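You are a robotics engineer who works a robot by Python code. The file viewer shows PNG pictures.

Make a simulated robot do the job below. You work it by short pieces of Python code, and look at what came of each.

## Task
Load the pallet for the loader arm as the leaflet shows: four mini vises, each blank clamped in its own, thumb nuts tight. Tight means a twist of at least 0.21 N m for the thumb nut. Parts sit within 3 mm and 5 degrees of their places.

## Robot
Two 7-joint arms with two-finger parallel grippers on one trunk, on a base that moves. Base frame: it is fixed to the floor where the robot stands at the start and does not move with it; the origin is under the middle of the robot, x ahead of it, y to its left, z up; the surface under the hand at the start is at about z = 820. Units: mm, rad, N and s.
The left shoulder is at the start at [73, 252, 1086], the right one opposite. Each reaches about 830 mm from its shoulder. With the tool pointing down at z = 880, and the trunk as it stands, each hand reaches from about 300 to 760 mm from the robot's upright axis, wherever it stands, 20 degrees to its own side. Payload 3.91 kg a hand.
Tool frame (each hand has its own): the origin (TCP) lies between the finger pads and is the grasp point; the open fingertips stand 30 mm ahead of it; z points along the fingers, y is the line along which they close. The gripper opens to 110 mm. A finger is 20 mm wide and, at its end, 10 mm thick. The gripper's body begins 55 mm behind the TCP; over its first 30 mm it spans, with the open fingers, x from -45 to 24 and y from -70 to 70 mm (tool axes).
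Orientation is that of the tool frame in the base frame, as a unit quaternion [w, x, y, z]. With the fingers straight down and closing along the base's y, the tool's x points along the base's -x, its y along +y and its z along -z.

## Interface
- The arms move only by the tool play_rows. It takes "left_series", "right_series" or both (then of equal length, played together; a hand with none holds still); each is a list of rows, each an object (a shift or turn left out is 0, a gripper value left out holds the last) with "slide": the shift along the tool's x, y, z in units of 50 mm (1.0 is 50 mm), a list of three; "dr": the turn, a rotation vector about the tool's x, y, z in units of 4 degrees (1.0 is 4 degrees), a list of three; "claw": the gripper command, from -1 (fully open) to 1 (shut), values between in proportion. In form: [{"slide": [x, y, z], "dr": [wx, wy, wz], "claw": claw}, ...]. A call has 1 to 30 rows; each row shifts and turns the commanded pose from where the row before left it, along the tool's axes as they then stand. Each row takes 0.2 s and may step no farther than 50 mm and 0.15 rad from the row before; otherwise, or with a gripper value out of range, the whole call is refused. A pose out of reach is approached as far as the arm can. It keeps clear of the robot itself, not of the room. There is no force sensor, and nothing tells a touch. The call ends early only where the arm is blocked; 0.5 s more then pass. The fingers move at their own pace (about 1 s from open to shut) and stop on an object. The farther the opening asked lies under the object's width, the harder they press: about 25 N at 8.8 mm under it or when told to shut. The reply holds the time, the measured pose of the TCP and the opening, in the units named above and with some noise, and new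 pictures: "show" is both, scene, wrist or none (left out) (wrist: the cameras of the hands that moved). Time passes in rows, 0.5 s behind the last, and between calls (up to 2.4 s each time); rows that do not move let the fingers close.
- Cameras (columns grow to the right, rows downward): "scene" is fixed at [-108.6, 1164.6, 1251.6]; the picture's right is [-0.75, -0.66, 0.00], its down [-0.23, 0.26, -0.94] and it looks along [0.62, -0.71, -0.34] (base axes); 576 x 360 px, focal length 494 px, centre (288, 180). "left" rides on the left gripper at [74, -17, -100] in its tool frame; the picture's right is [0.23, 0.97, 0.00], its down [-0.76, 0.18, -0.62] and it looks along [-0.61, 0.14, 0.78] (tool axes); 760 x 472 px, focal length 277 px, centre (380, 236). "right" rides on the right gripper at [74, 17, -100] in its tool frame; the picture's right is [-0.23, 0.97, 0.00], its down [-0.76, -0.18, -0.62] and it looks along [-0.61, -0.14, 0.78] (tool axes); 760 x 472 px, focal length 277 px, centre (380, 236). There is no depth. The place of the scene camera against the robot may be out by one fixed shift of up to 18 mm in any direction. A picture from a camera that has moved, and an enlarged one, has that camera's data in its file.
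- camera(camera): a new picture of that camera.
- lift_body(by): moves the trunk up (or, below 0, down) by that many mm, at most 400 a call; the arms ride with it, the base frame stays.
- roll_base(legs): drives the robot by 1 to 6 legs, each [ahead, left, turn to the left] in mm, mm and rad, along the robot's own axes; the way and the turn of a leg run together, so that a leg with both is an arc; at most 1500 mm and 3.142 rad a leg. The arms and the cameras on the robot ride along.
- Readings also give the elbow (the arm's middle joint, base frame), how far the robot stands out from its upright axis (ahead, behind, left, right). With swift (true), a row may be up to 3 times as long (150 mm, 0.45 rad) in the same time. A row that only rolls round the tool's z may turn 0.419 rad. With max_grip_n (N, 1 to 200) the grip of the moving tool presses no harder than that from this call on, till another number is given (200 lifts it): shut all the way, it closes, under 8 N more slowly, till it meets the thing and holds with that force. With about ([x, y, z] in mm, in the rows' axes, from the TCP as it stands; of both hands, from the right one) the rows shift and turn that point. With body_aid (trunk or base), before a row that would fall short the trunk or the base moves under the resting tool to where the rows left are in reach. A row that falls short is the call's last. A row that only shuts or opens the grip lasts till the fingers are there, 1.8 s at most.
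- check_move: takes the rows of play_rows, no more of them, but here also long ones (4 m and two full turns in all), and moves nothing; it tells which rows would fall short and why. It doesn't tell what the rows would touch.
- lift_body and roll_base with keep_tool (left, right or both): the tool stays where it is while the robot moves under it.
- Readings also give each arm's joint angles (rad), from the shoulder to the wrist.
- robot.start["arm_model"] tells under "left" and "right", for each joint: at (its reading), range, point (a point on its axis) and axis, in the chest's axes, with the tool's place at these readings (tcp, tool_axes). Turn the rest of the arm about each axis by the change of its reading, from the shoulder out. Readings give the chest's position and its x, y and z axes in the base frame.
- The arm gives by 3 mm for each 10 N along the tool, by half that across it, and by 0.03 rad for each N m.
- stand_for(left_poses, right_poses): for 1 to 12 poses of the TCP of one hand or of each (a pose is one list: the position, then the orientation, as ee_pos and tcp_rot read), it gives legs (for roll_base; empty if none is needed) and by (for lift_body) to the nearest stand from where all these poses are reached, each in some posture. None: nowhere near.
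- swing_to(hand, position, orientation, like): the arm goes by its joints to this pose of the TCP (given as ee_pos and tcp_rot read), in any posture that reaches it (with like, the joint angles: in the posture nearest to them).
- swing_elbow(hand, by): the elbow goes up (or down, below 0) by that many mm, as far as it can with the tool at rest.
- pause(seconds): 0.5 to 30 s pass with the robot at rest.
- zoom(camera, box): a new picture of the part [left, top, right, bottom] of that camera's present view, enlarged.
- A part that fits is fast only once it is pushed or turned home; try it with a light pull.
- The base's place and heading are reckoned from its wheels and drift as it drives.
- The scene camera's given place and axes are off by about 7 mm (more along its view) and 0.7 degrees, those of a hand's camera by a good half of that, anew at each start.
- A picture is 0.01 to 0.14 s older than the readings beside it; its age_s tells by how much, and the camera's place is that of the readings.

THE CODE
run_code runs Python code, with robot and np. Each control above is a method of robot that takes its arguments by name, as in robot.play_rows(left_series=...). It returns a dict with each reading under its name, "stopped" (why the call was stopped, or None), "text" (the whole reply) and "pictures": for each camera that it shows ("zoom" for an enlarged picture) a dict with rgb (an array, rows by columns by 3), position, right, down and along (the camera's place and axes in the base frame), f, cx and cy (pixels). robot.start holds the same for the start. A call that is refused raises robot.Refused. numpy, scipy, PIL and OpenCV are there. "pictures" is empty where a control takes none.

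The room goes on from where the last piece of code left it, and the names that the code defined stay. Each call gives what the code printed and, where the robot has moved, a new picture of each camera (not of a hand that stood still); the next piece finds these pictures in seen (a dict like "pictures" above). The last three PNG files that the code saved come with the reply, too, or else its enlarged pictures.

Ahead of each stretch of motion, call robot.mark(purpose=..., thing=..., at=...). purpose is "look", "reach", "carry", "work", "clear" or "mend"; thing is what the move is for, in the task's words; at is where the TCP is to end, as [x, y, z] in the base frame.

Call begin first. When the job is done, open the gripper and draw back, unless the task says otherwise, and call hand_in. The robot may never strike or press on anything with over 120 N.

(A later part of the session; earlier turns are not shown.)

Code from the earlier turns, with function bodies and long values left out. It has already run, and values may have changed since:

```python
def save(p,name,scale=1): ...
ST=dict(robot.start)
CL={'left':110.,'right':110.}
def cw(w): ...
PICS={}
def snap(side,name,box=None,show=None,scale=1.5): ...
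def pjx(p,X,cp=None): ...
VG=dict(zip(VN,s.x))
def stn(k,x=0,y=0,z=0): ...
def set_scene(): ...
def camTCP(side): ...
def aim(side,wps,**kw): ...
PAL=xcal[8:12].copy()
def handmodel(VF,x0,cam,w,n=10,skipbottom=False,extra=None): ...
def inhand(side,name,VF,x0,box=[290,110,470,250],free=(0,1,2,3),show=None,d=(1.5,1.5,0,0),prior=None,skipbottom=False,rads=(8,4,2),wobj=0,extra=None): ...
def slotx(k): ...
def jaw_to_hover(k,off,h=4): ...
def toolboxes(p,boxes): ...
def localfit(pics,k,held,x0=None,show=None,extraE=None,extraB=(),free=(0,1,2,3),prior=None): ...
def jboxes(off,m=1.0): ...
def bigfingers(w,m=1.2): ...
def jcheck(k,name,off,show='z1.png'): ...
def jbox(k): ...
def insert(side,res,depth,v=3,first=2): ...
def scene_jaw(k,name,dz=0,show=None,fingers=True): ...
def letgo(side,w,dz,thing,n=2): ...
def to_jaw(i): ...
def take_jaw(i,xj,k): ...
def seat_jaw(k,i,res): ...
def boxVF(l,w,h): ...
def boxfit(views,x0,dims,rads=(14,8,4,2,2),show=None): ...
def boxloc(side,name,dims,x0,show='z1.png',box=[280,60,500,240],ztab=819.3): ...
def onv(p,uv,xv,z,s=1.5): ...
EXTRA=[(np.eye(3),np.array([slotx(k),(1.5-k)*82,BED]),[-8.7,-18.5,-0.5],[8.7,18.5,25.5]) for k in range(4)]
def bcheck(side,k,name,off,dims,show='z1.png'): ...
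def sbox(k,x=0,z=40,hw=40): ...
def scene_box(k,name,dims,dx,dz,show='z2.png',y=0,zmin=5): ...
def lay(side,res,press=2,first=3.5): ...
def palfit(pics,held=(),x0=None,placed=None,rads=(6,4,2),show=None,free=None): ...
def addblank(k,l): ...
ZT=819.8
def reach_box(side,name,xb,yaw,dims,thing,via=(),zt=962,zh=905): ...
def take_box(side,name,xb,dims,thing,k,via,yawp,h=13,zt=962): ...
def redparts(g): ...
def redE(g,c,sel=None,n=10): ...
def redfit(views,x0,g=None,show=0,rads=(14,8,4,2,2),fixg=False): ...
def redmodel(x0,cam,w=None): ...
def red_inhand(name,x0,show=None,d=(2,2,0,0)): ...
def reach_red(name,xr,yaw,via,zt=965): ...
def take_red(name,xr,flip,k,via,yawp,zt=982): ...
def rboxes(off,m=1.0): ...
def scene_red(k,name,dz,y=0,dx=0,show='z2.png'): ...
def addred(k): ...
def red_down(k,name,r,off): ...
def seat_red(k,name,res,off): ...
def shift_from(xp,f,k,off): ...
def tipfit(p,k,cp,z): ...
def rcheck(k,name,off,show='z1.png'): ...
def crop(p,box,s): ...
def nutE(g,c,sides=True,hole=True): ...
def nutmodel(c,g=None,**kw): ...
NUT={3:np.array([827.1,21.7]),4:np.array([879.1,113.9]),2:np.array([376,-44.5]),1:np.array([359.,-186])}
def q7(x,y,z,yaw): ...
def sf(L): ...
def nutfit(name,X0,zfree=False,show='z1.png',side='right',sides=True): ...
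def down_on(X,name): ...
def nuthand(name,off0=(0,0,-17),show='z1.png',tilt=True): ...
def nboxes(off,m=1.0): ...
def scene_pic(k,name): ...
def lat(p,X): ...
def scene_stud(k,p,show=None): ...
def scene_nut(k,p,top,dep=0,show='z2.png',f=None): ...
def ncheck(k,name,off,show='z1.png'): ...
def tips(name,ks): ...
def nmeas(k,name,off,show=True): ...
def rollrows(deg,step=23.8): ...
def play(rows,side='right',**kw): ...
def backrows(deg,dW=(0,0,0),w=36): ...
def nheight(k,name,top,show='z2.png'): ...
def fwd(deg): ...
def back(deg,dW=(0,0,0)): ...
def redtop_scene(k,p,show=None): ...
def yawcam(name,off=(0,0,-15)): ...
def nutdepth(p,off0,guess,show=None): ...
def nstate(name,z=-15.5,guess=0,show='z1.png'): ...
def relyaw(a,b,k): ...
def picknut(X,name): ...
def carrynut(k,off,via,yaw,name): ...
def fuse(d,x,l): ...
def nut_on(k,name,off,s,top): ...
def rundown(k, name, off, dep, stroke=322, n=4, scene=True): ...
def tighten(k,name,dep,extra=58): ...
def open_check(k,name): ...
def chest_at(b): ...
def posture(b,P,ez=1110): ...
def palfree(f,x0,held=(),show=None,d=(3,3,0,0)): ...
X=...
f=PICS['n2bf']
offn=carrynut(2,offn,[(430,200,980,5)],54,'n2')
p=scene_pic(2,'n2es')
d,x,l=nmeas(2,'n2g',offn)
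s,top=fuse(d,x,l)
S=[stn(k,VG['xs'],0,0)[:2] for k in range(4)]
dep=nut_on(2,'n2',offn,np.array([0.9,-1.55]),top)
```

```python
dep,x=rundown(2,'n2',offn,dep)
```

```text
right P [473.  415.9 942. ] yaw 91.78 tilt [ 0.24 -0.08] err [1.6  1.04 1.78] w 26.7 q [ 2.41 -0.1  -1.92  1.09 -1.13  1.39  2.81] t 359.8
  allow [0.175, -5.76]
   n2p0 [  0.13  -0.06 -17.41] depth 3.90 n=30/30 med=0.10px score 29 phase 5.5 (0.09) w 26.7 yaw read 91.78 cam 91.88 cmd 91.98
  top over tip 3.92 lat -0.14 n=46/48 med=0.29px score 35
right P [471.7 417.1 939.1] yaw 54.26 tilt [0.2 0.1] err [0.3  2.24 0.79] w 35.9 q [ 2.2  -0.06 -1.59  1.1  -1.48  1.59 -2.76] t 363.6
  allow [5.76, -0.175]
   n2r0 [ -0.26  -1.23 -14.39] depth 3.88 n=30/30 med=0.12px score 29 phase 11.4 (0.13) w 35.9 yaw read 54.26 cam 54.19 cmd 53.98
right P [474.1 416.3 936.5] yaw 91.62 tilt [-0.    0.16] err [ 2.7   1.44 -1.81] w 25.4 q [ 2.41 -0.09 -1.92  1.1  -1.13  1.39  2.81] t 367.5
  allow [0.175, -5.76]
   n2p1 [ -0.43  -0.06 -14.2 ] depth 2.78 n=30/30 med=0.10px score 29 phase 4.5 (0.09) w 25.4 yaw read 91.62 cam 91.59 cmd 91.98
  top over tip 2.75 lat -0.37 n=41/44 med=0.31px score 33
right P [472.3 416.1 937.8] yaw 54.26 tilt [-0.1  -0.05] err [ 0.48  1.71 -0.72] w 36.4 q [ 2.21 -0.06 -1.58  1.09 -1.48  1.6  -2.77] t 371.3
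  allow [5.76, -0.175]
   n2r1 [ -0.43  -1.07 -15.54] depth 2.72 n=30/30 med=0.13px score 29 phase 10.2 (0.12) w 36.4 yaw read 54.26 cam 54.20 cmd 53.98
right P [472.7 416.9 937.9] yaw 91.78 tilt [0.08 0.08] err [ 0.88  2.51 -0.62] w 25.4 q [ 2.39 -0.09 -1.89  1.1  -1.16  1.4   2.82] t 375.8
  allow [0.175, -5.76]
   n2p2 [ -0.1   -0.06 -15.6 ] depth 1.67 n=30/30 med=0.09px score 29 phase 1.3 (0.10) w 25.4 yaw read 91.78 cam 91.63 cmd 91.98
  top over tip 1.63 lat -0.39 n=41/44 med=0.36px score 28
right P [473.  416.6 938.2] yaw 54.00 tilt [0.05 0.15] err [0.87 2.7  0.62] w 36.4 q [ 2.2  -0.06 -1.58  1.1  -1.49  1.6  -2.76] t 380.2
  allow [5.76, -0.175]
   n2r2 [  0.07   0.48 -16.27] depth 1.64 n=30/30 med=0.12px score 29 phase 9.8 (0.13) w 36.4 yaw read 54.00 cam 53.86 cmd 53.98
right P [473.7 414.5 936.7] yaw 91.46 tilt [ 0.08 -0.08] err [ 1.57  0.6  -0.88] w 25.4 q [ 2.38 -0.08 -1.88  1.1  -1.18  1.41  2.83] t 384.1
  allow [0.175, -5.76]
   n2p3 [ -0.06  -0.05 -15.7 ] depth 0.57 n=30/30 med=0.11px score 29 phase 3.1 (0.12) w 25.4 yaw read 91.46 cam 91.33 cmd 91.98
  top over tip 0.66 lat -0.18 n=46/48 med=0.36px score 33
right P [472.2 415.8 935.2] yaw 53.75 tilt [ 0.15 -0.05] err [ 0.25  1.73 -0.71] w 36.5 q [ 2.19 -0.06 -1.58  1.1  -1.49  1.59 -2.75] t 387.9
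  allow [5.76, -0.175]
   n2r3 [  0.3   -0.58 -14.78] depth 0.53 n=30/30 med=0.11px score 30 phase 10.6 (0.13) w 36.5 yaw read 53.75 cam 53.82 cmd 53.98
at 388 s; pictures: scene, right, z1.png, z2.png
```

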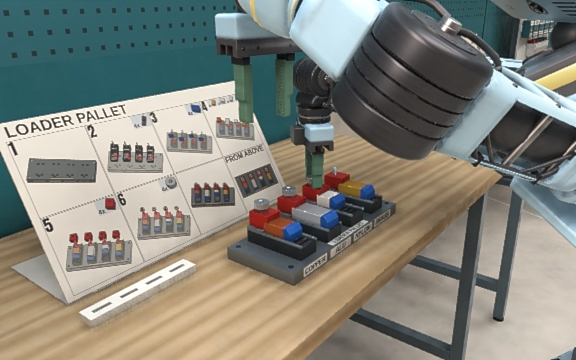

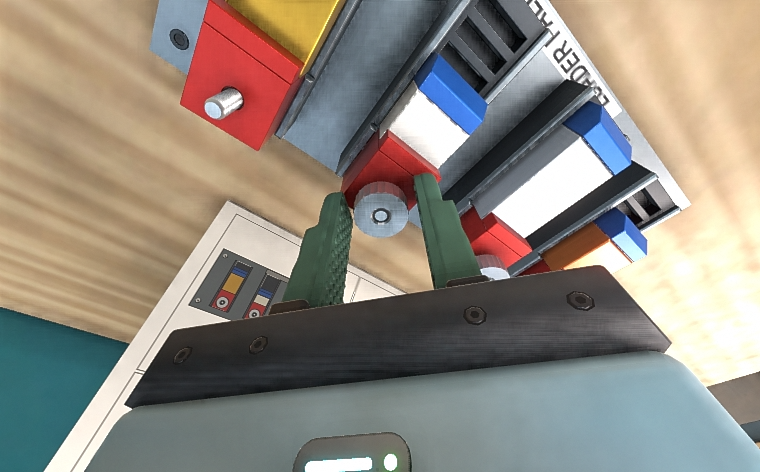

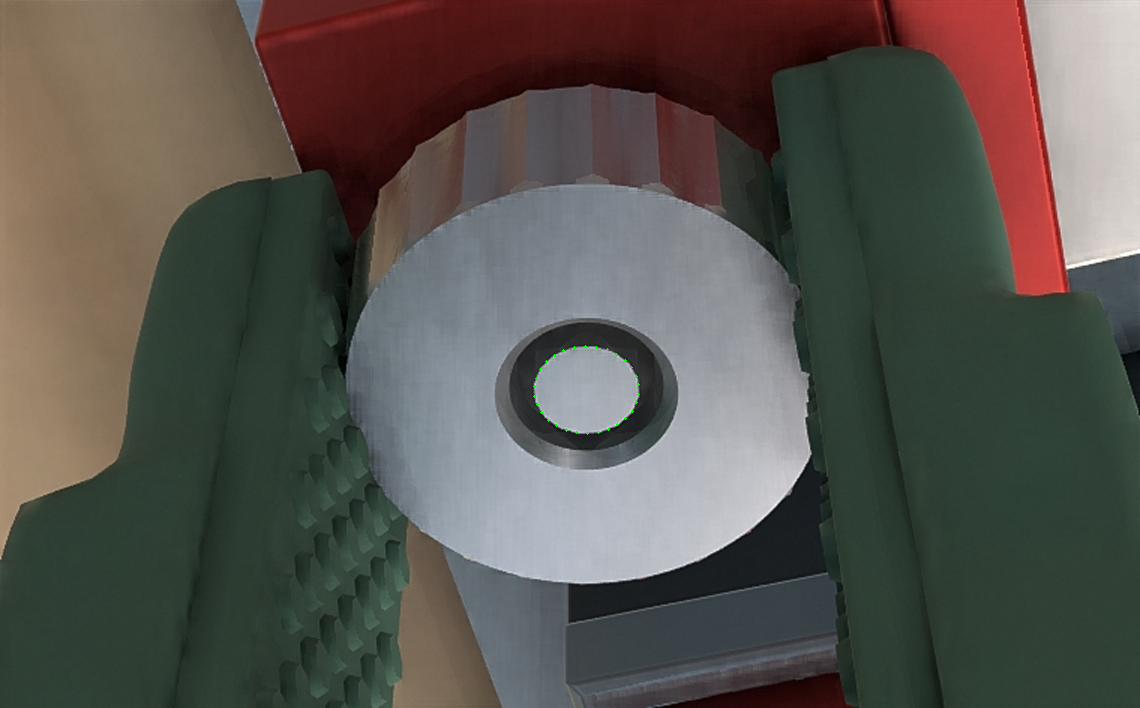

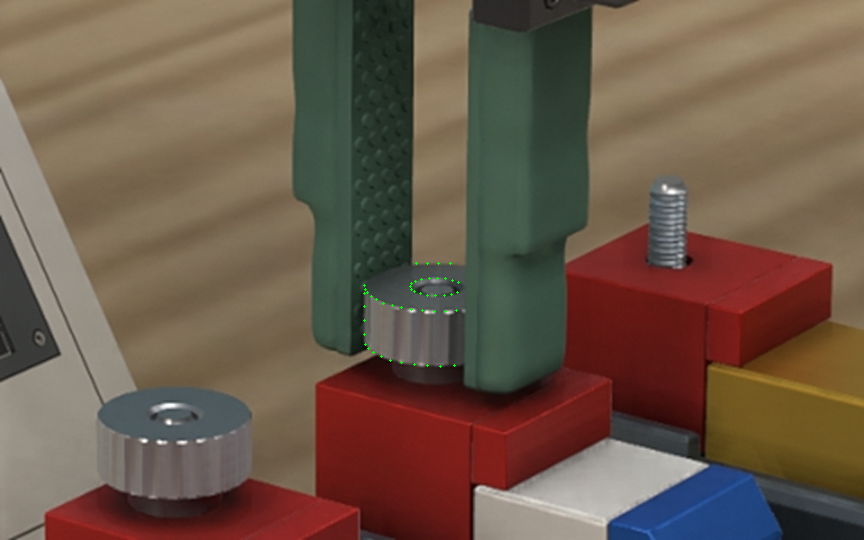

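```python
t=tighten(2,'n2',0.55,extra=55);nheight(2,'n2s',0)
```

```text
right P [472.3 416.1 935.1] yaw 161.94 tilt [0.02 0.11] err [ 0.35  2.03 -0.81] w 26.5 q [ 2.31 -0.07 -1.77  1.1  -1.29  1.48  1.62] t 391.2
  allow [1.396, -4.538]
   n2s [ -1.1    0.   -15.11] depth -0.07 n=30/30 med=0.22px score 28 phase 13.6 (0.14) w 26.5 yaw read 161.94 cam 161.92 cmd 161.90
  hand turned 252, nut 177
  top over tip 0.12 lat 0.02 n=41/44 med=0.35px score 33
at 391 s; pictures: scene, right, z1.png, z2.png
```

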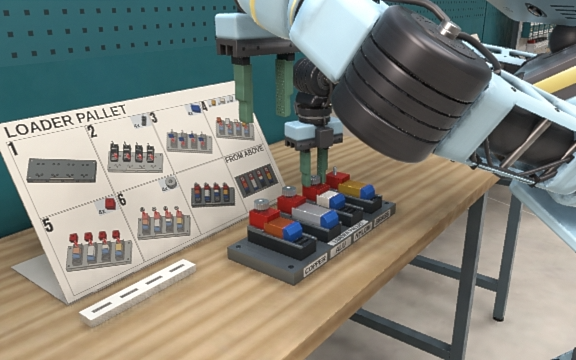

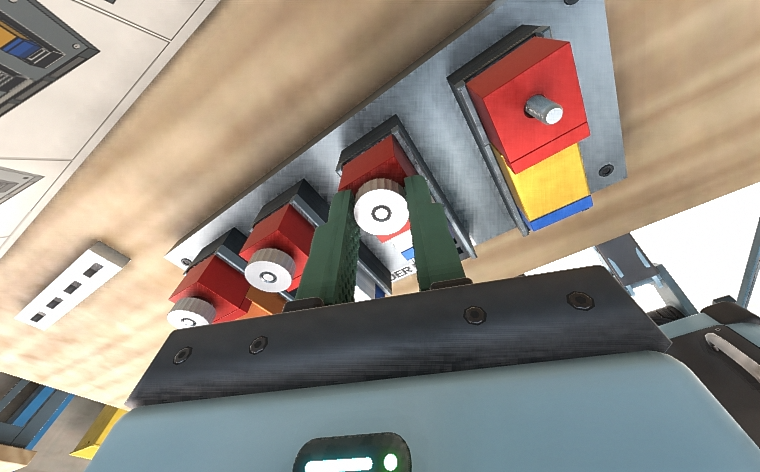

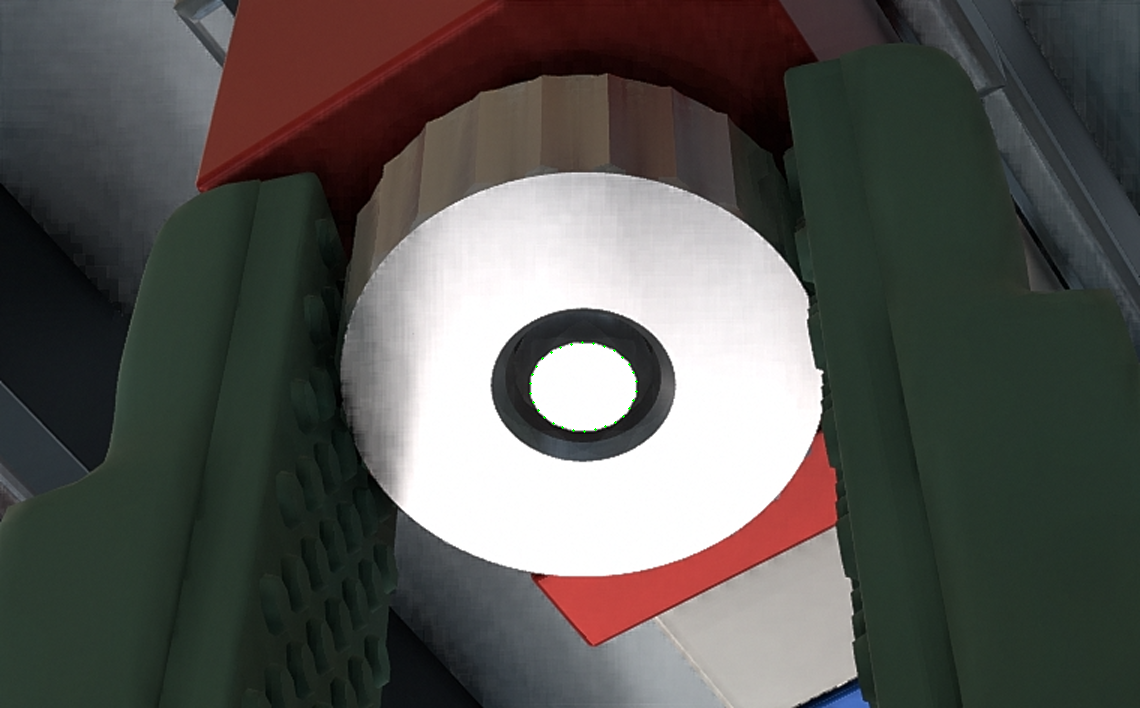

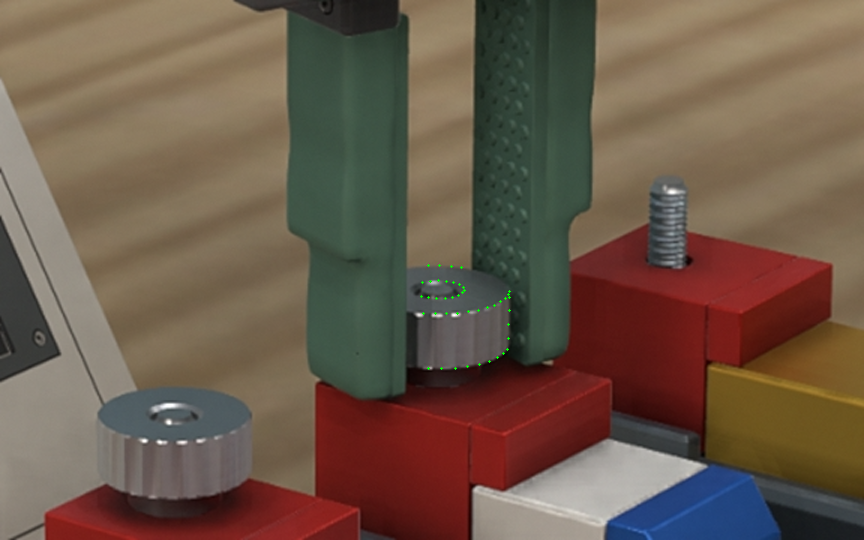

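```python
open_check(2,'n2')
```

```text
right P [474.5 415.4 936. ] yaw 161.94 tilt [0.02 0.11] err [2.55 1.33 0.09] w 43.6 q [ 2.31 -0.07 -1.77  1.1  -1.29  1.48  1.62] t 391.8
  camera moved [ 0.66 -0.36  0.12] turned [-0.01  0.06 -0.11] n 141 med 0.19
spring-back -0.11 deg = 0.06 Nm [2.314, -0.068, -1.772, 1.098, -1.288, 1.477, 1.618] [2.314, -0.068, -1.772, 1.098, -1.29, 1.477, 1.618]
   n2u [ -0.5   -0.09 -15.18] depth -0.06 n=30/30 med=0.24px score 27 phase 13.3 (0.17) w 43.6 yaw read 161.94 cam 161.90 cmd 161.90
at 392 s; pictures: scene, right, z1.png
```

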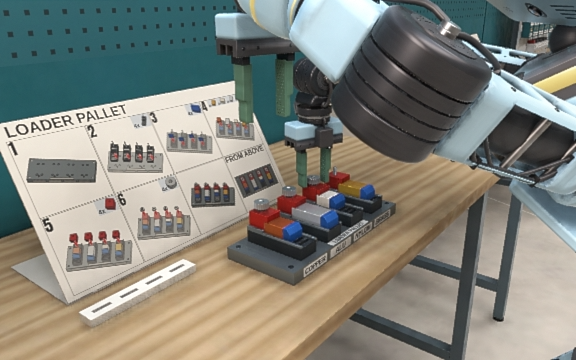

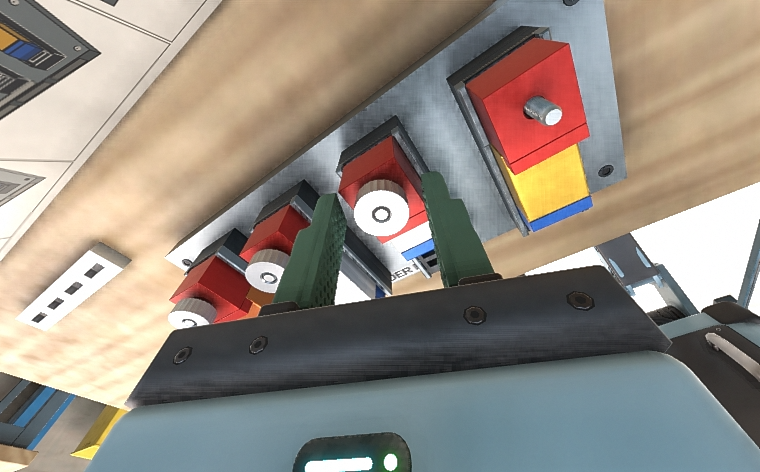

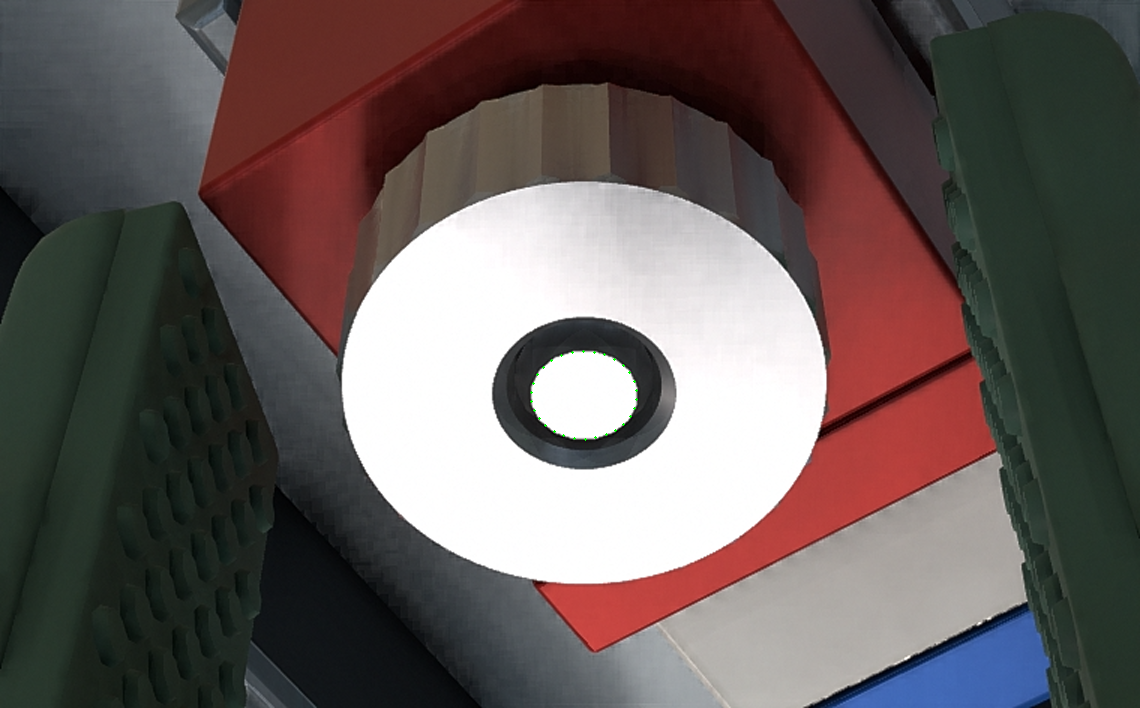

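```python
robot.mark(purpose='work',thing='thumb nut',at=[float(S[2][0]),float(S[2][1]),936.])
CL['right']=16
play([{'claw':cw(16)},{'dr':[0,0,0.75]},{'dr':[0,0,0.75]}])
nstate('n2v',-15.2,-0.1)
v=snap('right','n2v0');print('hand turned since release');relyaw(PICS['n2u1'],v,2)
```

```text
right P [474.4 415.5 936. ] yaw 156.10 tilt [ 0.11 -0.02] err [2.45 1.43 0.09] w 26.7 q [ 2.32 -0.07 -1.78  1.1  -1.28  1.47  1.72] t 393.6
  allow [1.396, -4.712]
   n2v [ -0.66  -0.05 -15.23] depth -0.06 n=30/30 med=0.22px score 28 phase 5.5 (0.08) w 26.7 yaw read 156.10 cam 155.96 cmd 155.90
hand turned since release
  camera moved [-3.18 -6.03  0.12] turned [-0.16  0.43 -5.88] n 143 med 1.29
at 394 s; pictures: scene, right, z1.png
```

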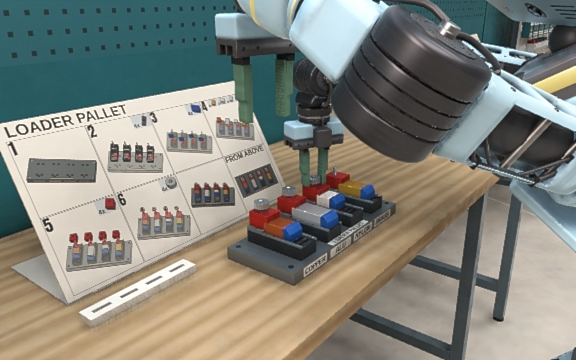

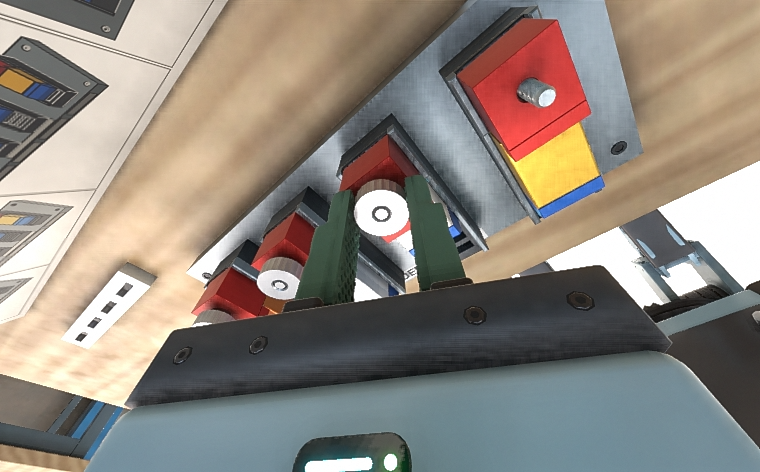

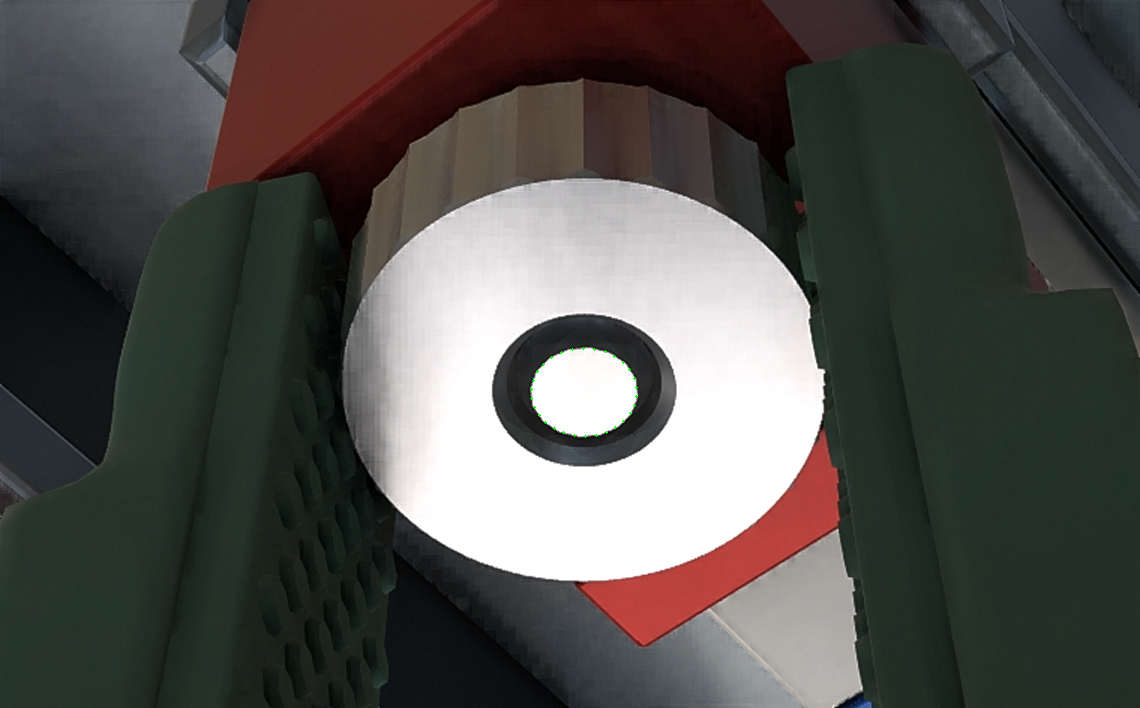

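```python
play([{'dr':[0,0,v_]} for v_ in(2.0,3.0,2.5,1.5)])
nstate('n2w',-15.2,-0.1)
EXTRA.pop();open_check(2,'n2x')
```

```text
right P [472.7 414.6 936.7] yaw 120.00 tilt [0.02 0.26] err [0.75 0.53 0.79] w 26.0 q [ 2.35 -0.08 -1.84  1.1  -1.22  1.43  2.33] t 395.2
  allow [0.698, -5.236]
   n2w [  0.17  -0.05 -16.35] depth -0.06 n=30/30 med=0.15px score 29 phase 10.9 (0.15) w 26.0 yaw read 120.00 cam 119.93 cmd 119.90
right P [472.8 414.6 936.7] yaw 120.00 tilt [0.02 0.26] err [0.85 0.53 0.79] w 44.2 q [ 2.35 -0.08 -1.84  1.1  -1.22  1.43  2.33] t 395.8
  camera moved [ 0.08 -0.1   0.02] turned [ 0.01  0.01 -0.  ] n 240 med 0.06
spring-back -0.00 deg = 0.00 Nm [2.354, -0.077, -1.841, 1.096, -1.218, 1.433, 2.335] [2.354, -0.077, -1.841, 1.096, -1.218, 1.433, 2.335]
   n2xu [  0.25  -0.   -16.34] depth -0.06 n=30/30 med=0.14px score 29 phase 10.2 (0.13) w 44.2 yaw read 120.00 cam 119.94 cmd 119.90
at 396 s; pictures: scene, right, z1.png
```

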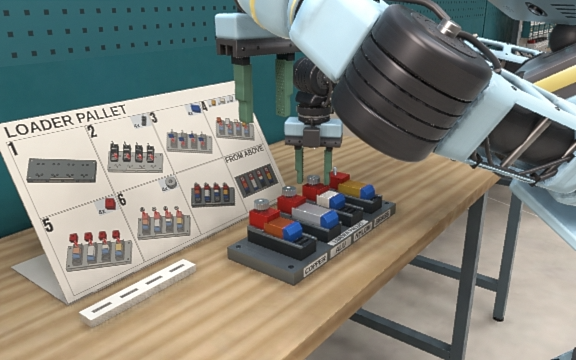

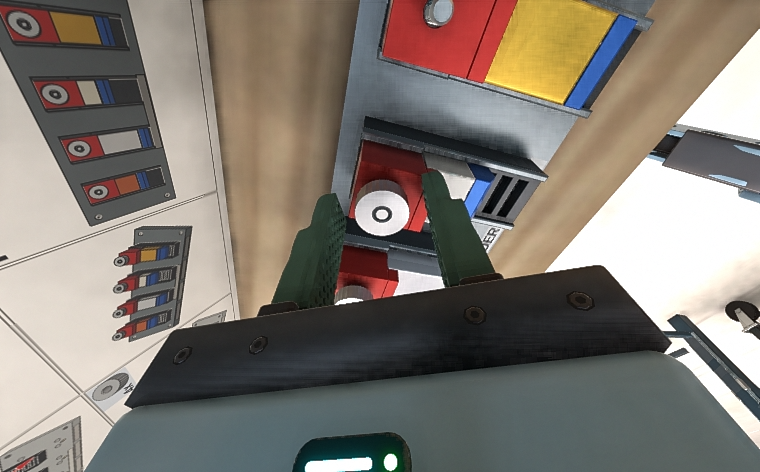

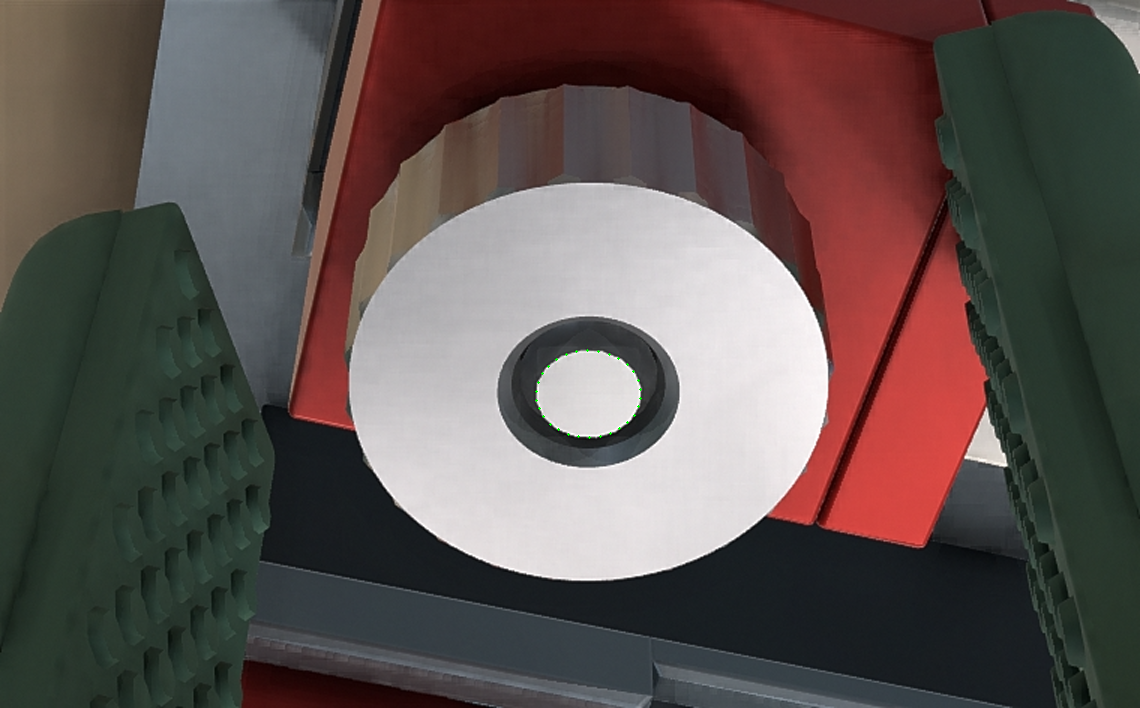

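```python
NUT[1]=np.array([357.,-188.5])
robot.mark(purpose='reach',thing='thumb nut',at=[357.,-188.,854.])
P=camTCP('right')[0]
ok=aim('right',[(P[0],P[1],978,-234),(440,200,980,-185),(362,-165,915,-96),(*NUT[1],888,-90)],v=45,rad=[14,70,20])
print(ST['right_elbow'])
if ok: X,off=nutfit('n1a',np.r_[NUT[1],ZT+16.5])
```

```text
right P [ 352.6 -188.8  888.8] yaw -90.16 tilt [ 0.24 -0.08] err [-2.89  1.03  1.29] w 44.2 q [ 2.35  1.79 -1.78  2.12 -1.61  1.61 -1.06] t 400.5
[70.1, -310.3, 1065.4]
nut [ 355.21 -187.55  836.3 ] n=77/84 med=0.99px in tool [ -1.46   1.78 -53.7 ]
at 400 s; pictures: scene, right, z1.png
```

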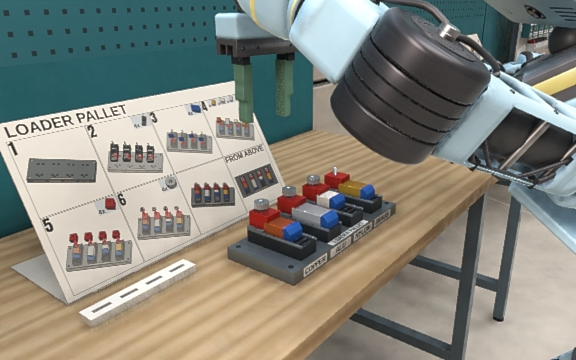

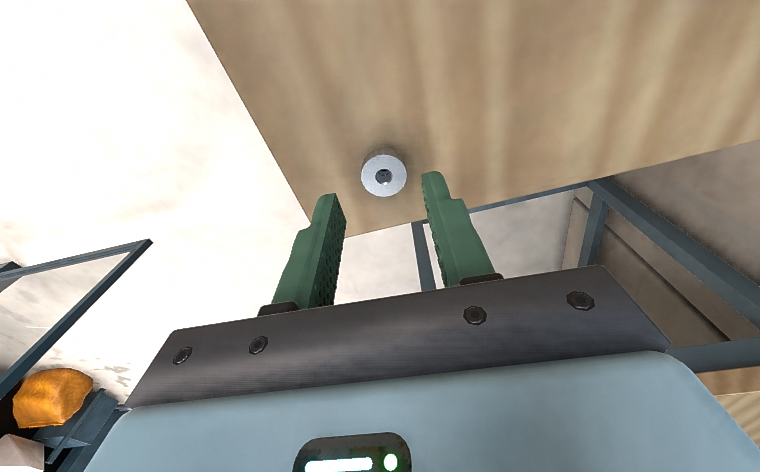

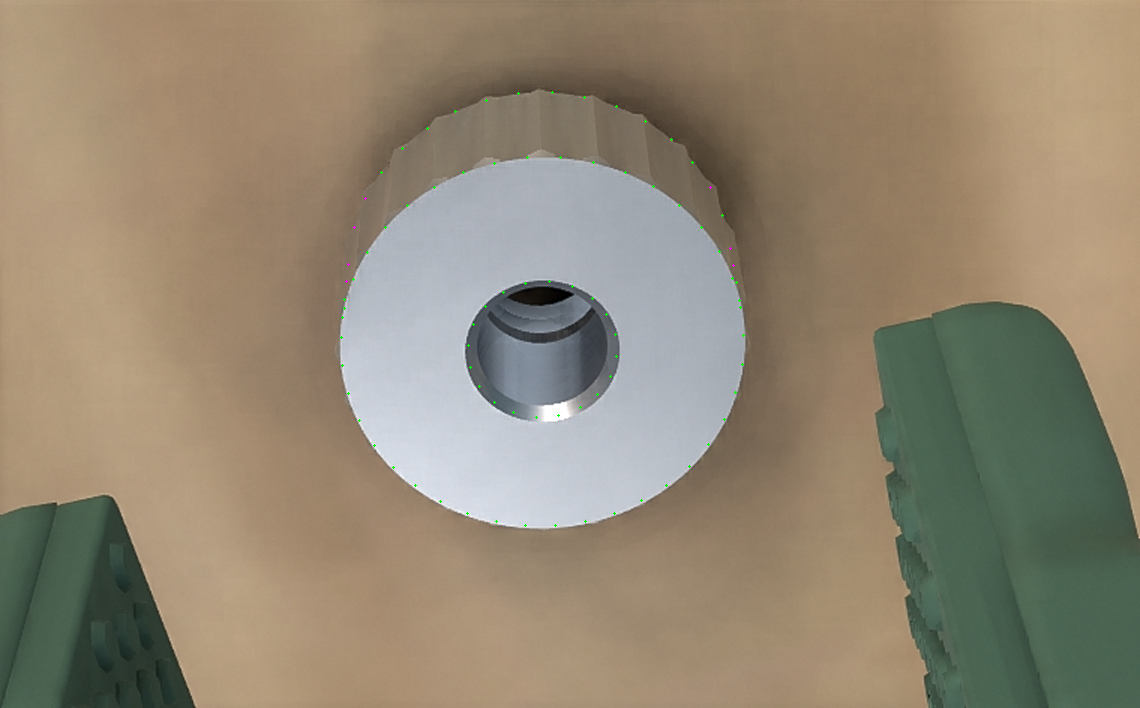

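```python
X,off=nutfit('n1a',X,zfree=True,show=None)
ZG=X[2]+17.6
offn=picknut(X,'n1')
```

```text
nut [ 355.28 -187.13  837.41] n=78/84 med=0.12px in tool [ -1.89   1.86 -52.6 ]
right P [ 358.2 -186.8  853.1] yaw -90.16 tilt [ 0.24 -0.24] err [0.57 1.21 0.58] w 44.2 q [ 2.28  1.77 -1.84  2.11 -1.66  1.5  -1.05] t 401.6
nut [ 355.31 -187.94  836.88] n=79/84 med=0.18px in tool [  0.58  -2.21 -17.05]
right P [ 355.2 -187.9  853.1] yaw -90.16 tilt [ 0.24 -0.24] err [-0.22  0.69  0.58] w 27.2 q [ 2.28  1.78 -1.84  2.12 -1.66  1.5  -1.05] t 402.2
  allow [4.014, -1.92]
in hand [  0.24  -0.07 -16.91] n=67/68 med=0.59px score 39 with tilt [  0.24  -0.03 -16.88  -0.33   0.25] n=65/68 med=0.19px
at 402 s; pictures: scene, right, z1.png
```

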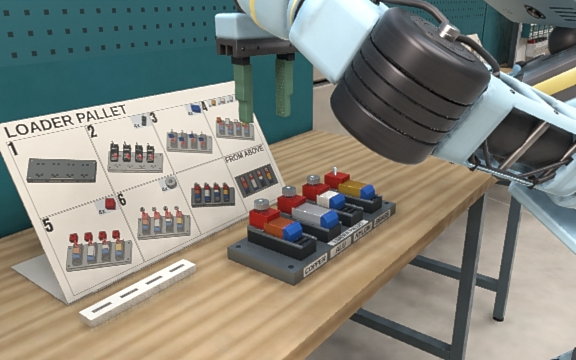

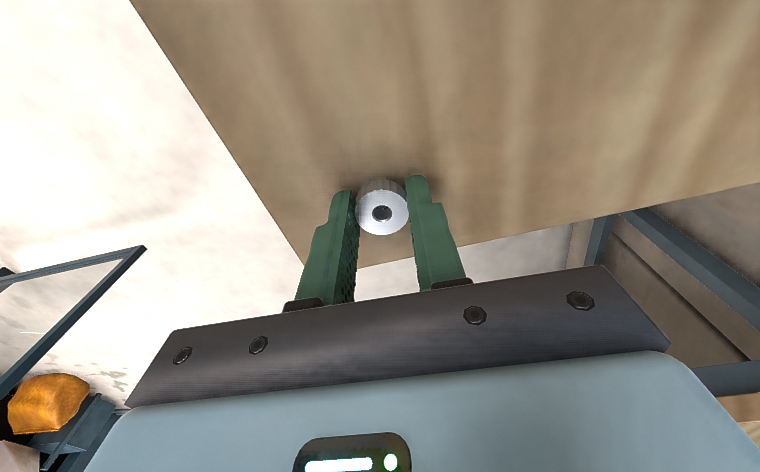

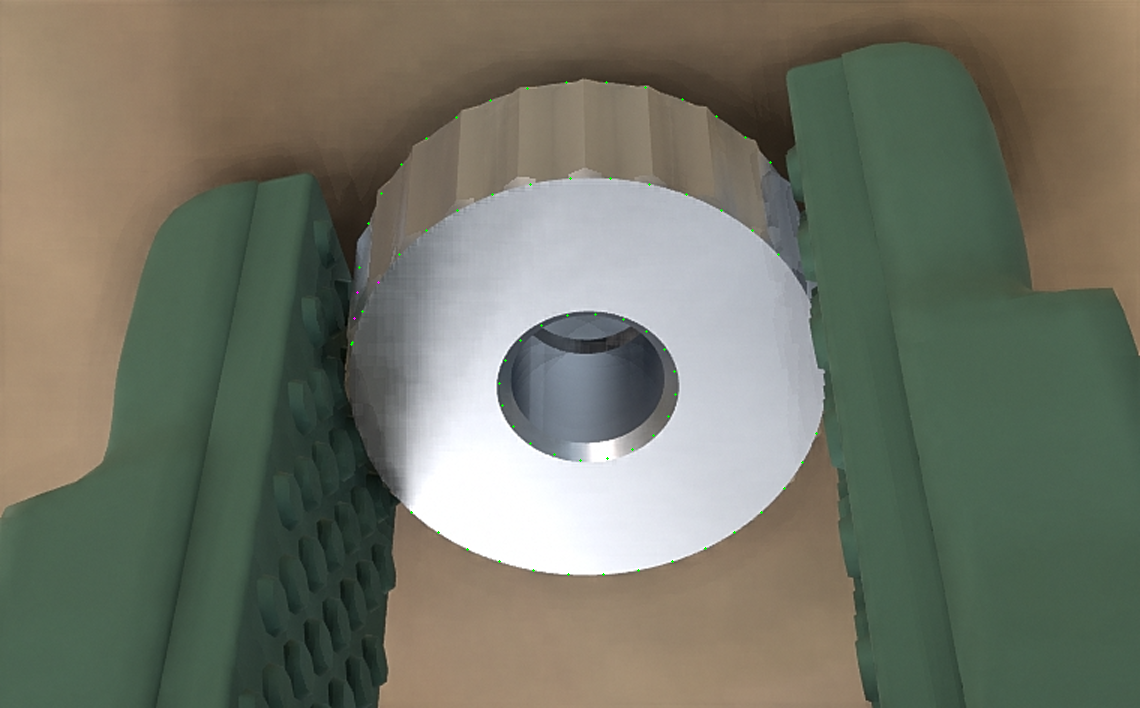

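```python
offn=carrynut(3,offn,[(425,110,978,-5)],57,'n1')
p=scene_pic(3,'n1es');scene_stud(3,p,show='z3.png')
d,x,l=nmeas(3,'n1g',offn);s,top=fuse(d,x,l)
```

```text
right P [476.8 337.3 959.9] yaw 56.97 tilt [-0.1  -0.05] err [-0.4   3.33  1.07] w 27.2 q [ 2.3   0.19 -1.65  1.38 -1.38  1.57 -2.79] t 406.8
[6.109, -0.175] [377.9, 40.6, 1144.7]
in hand [  0.27  -0.06 -16.94] n=63/68 med=0.50px score 37 with tilt [  0.22  -0.03 -16.84  -0.36   0.33] n=62/68 med=0.33px
scene stud [-0.69 -0.04] n=44/44 med=0.34px score 27
pal [425.66 455.66 843.99   2.88] n=157/195 med=0.14px score 148 shift [-1.63 -0.65] gap 5.19 tilt [-0.11 -0.08]
scene nut lat, top over tip [-1.08 22.58] n=23/23 med=0.30px score 18 l [-0.82 -0.57]
  hand lateral -1.70
  -> shift [-1.17 -0.42] top 22.14
at 407 s; pictures: scene, right, z1.png, z3.png, z2.png
```

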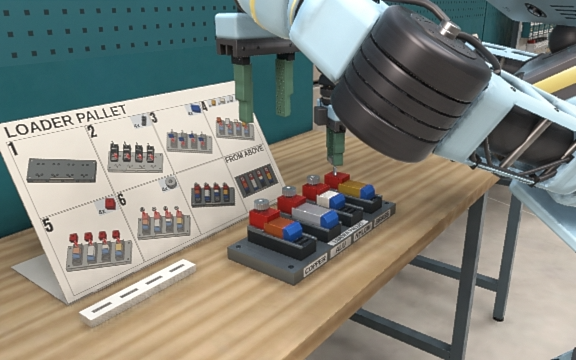

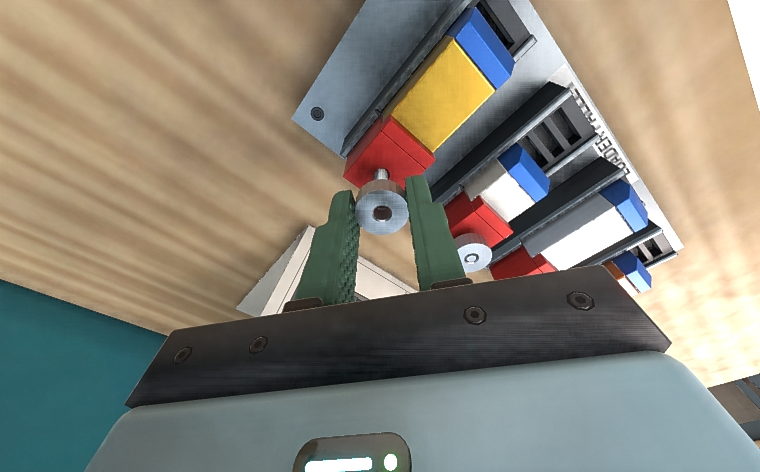

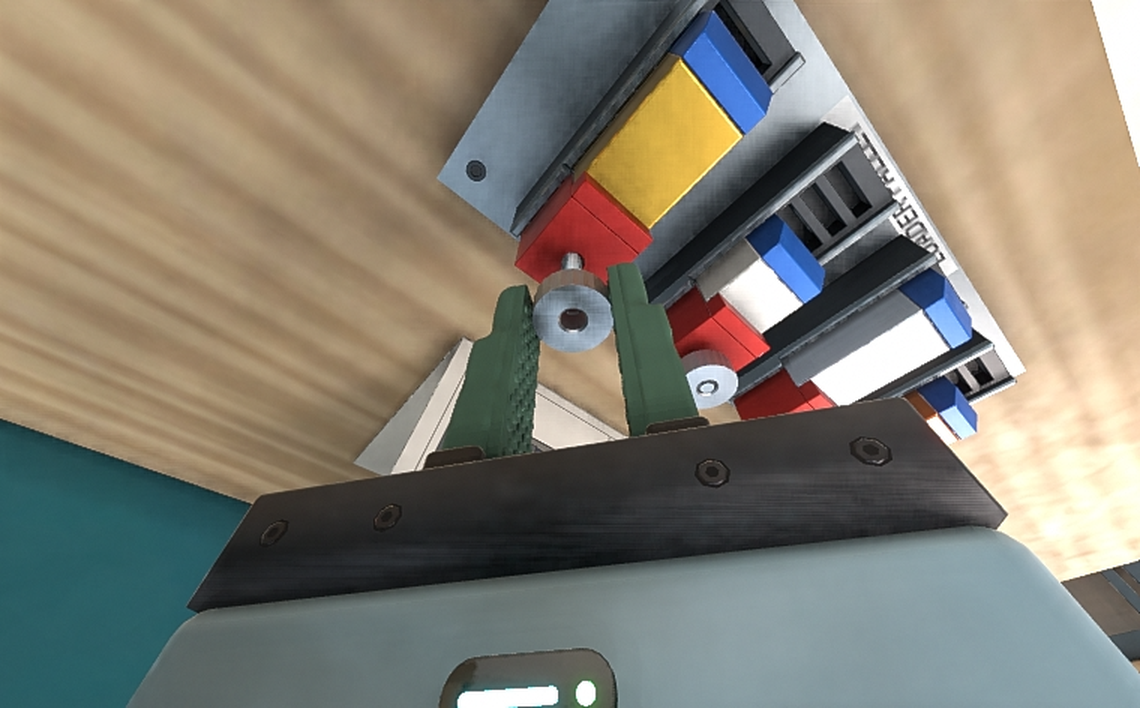

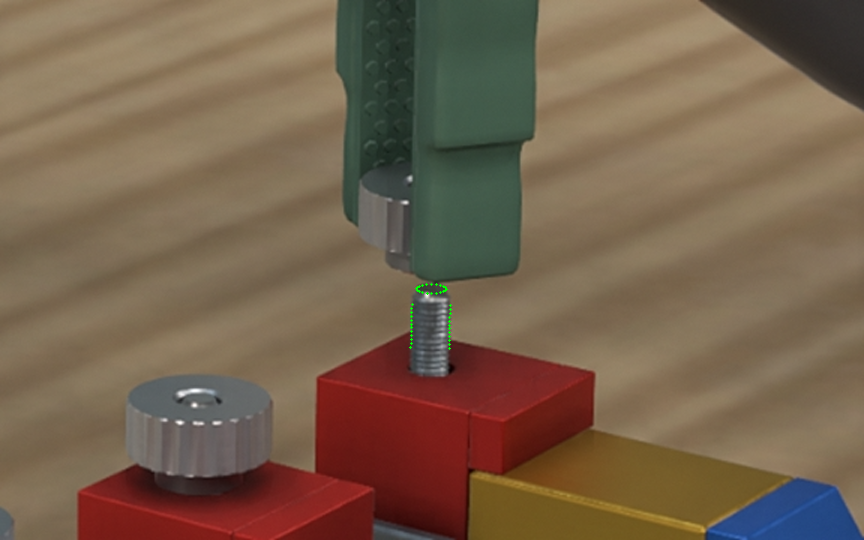

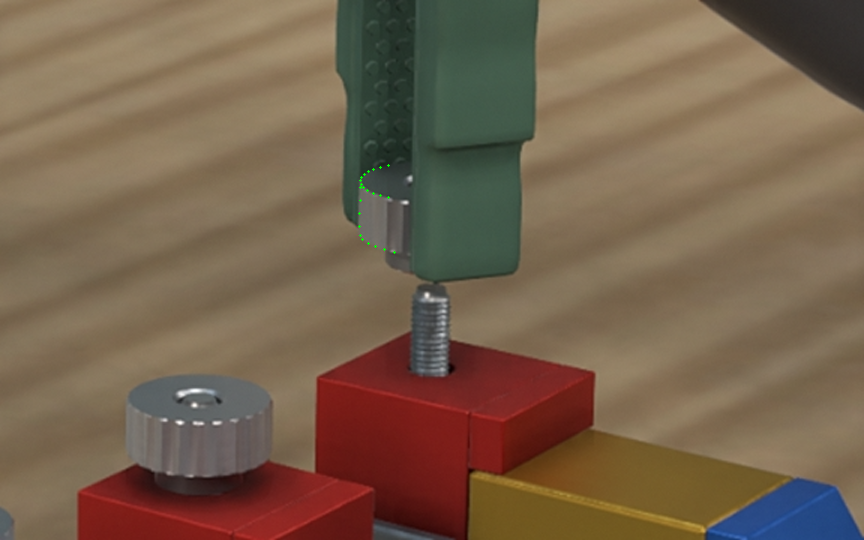

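```python
dep=nut_on(3,'n1',offn,s,top)
```

```text
right P [475.5 334.5 954.4] yaw 56.97 tilt [-0.15 -0.21] err [-0.53  0.96 -0.79] w 27.2 q [ 2.29  0.2  -1.65  1.39 -1.38  1.56 -2.78] t 407.7
pal [426.81 454.99 843.97   2.83] n=152/195 med=0.16px score 141 shift [ 0.19 -0.97] gap -0.05 tilt [-0.13 -0.12]
scene nut lat, top over tip [ 0.32 16.97] n=22/23 med=0.15px score 18 l [-0.82 -0.57]
  hand lateral -0.40
  -> shift [ 0.7  -0.72] top 16.71
right P [477.8 334.2 952.2] yaw 56.97 tilt [-0.15 -0.21] err [1.07 1.37 1.22] w 27.2 q [ 2.29  0.2  -1.66  1.39 -1.39  1.56 -2.78] t 408.7
pal [426.08 456.03 844.49   2.87] n=146/195 med=0.13px score 136 shift [-0.81 -0.  ] gap -3.06 tilt [-0.18 -0.17]
scene nut lat, top over tip [ 0.19 14.38] n=24/24 med=0.26px score 20 l [-0.82 -0.57]
  hand lateral -0.66
  -> shift [-0.23  0.3 ] top 13.91
right P [476.9 334.1 942. ] yaw 56.97 tilt [ 0.01 -0.26] err [0.31 1.1  2.33] w 27.0 q [ 2.27  0.2  -1.66  1.4  -1.4   1.54 -2.78] t 409.9
   n1l [  0.18  -0.05 -16.91] depth 4.96 n=30/30 med=0.12px score 29 phase 6.5 (0.10) w 27.0 yaw read 56.97 cam 56.90 cmd 57.08
  top over tip 5.16 lat 0.09 n=24/25 med=0.33px score 17
at 410 s; pictures: scene, right, z1.png, z2.png
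```

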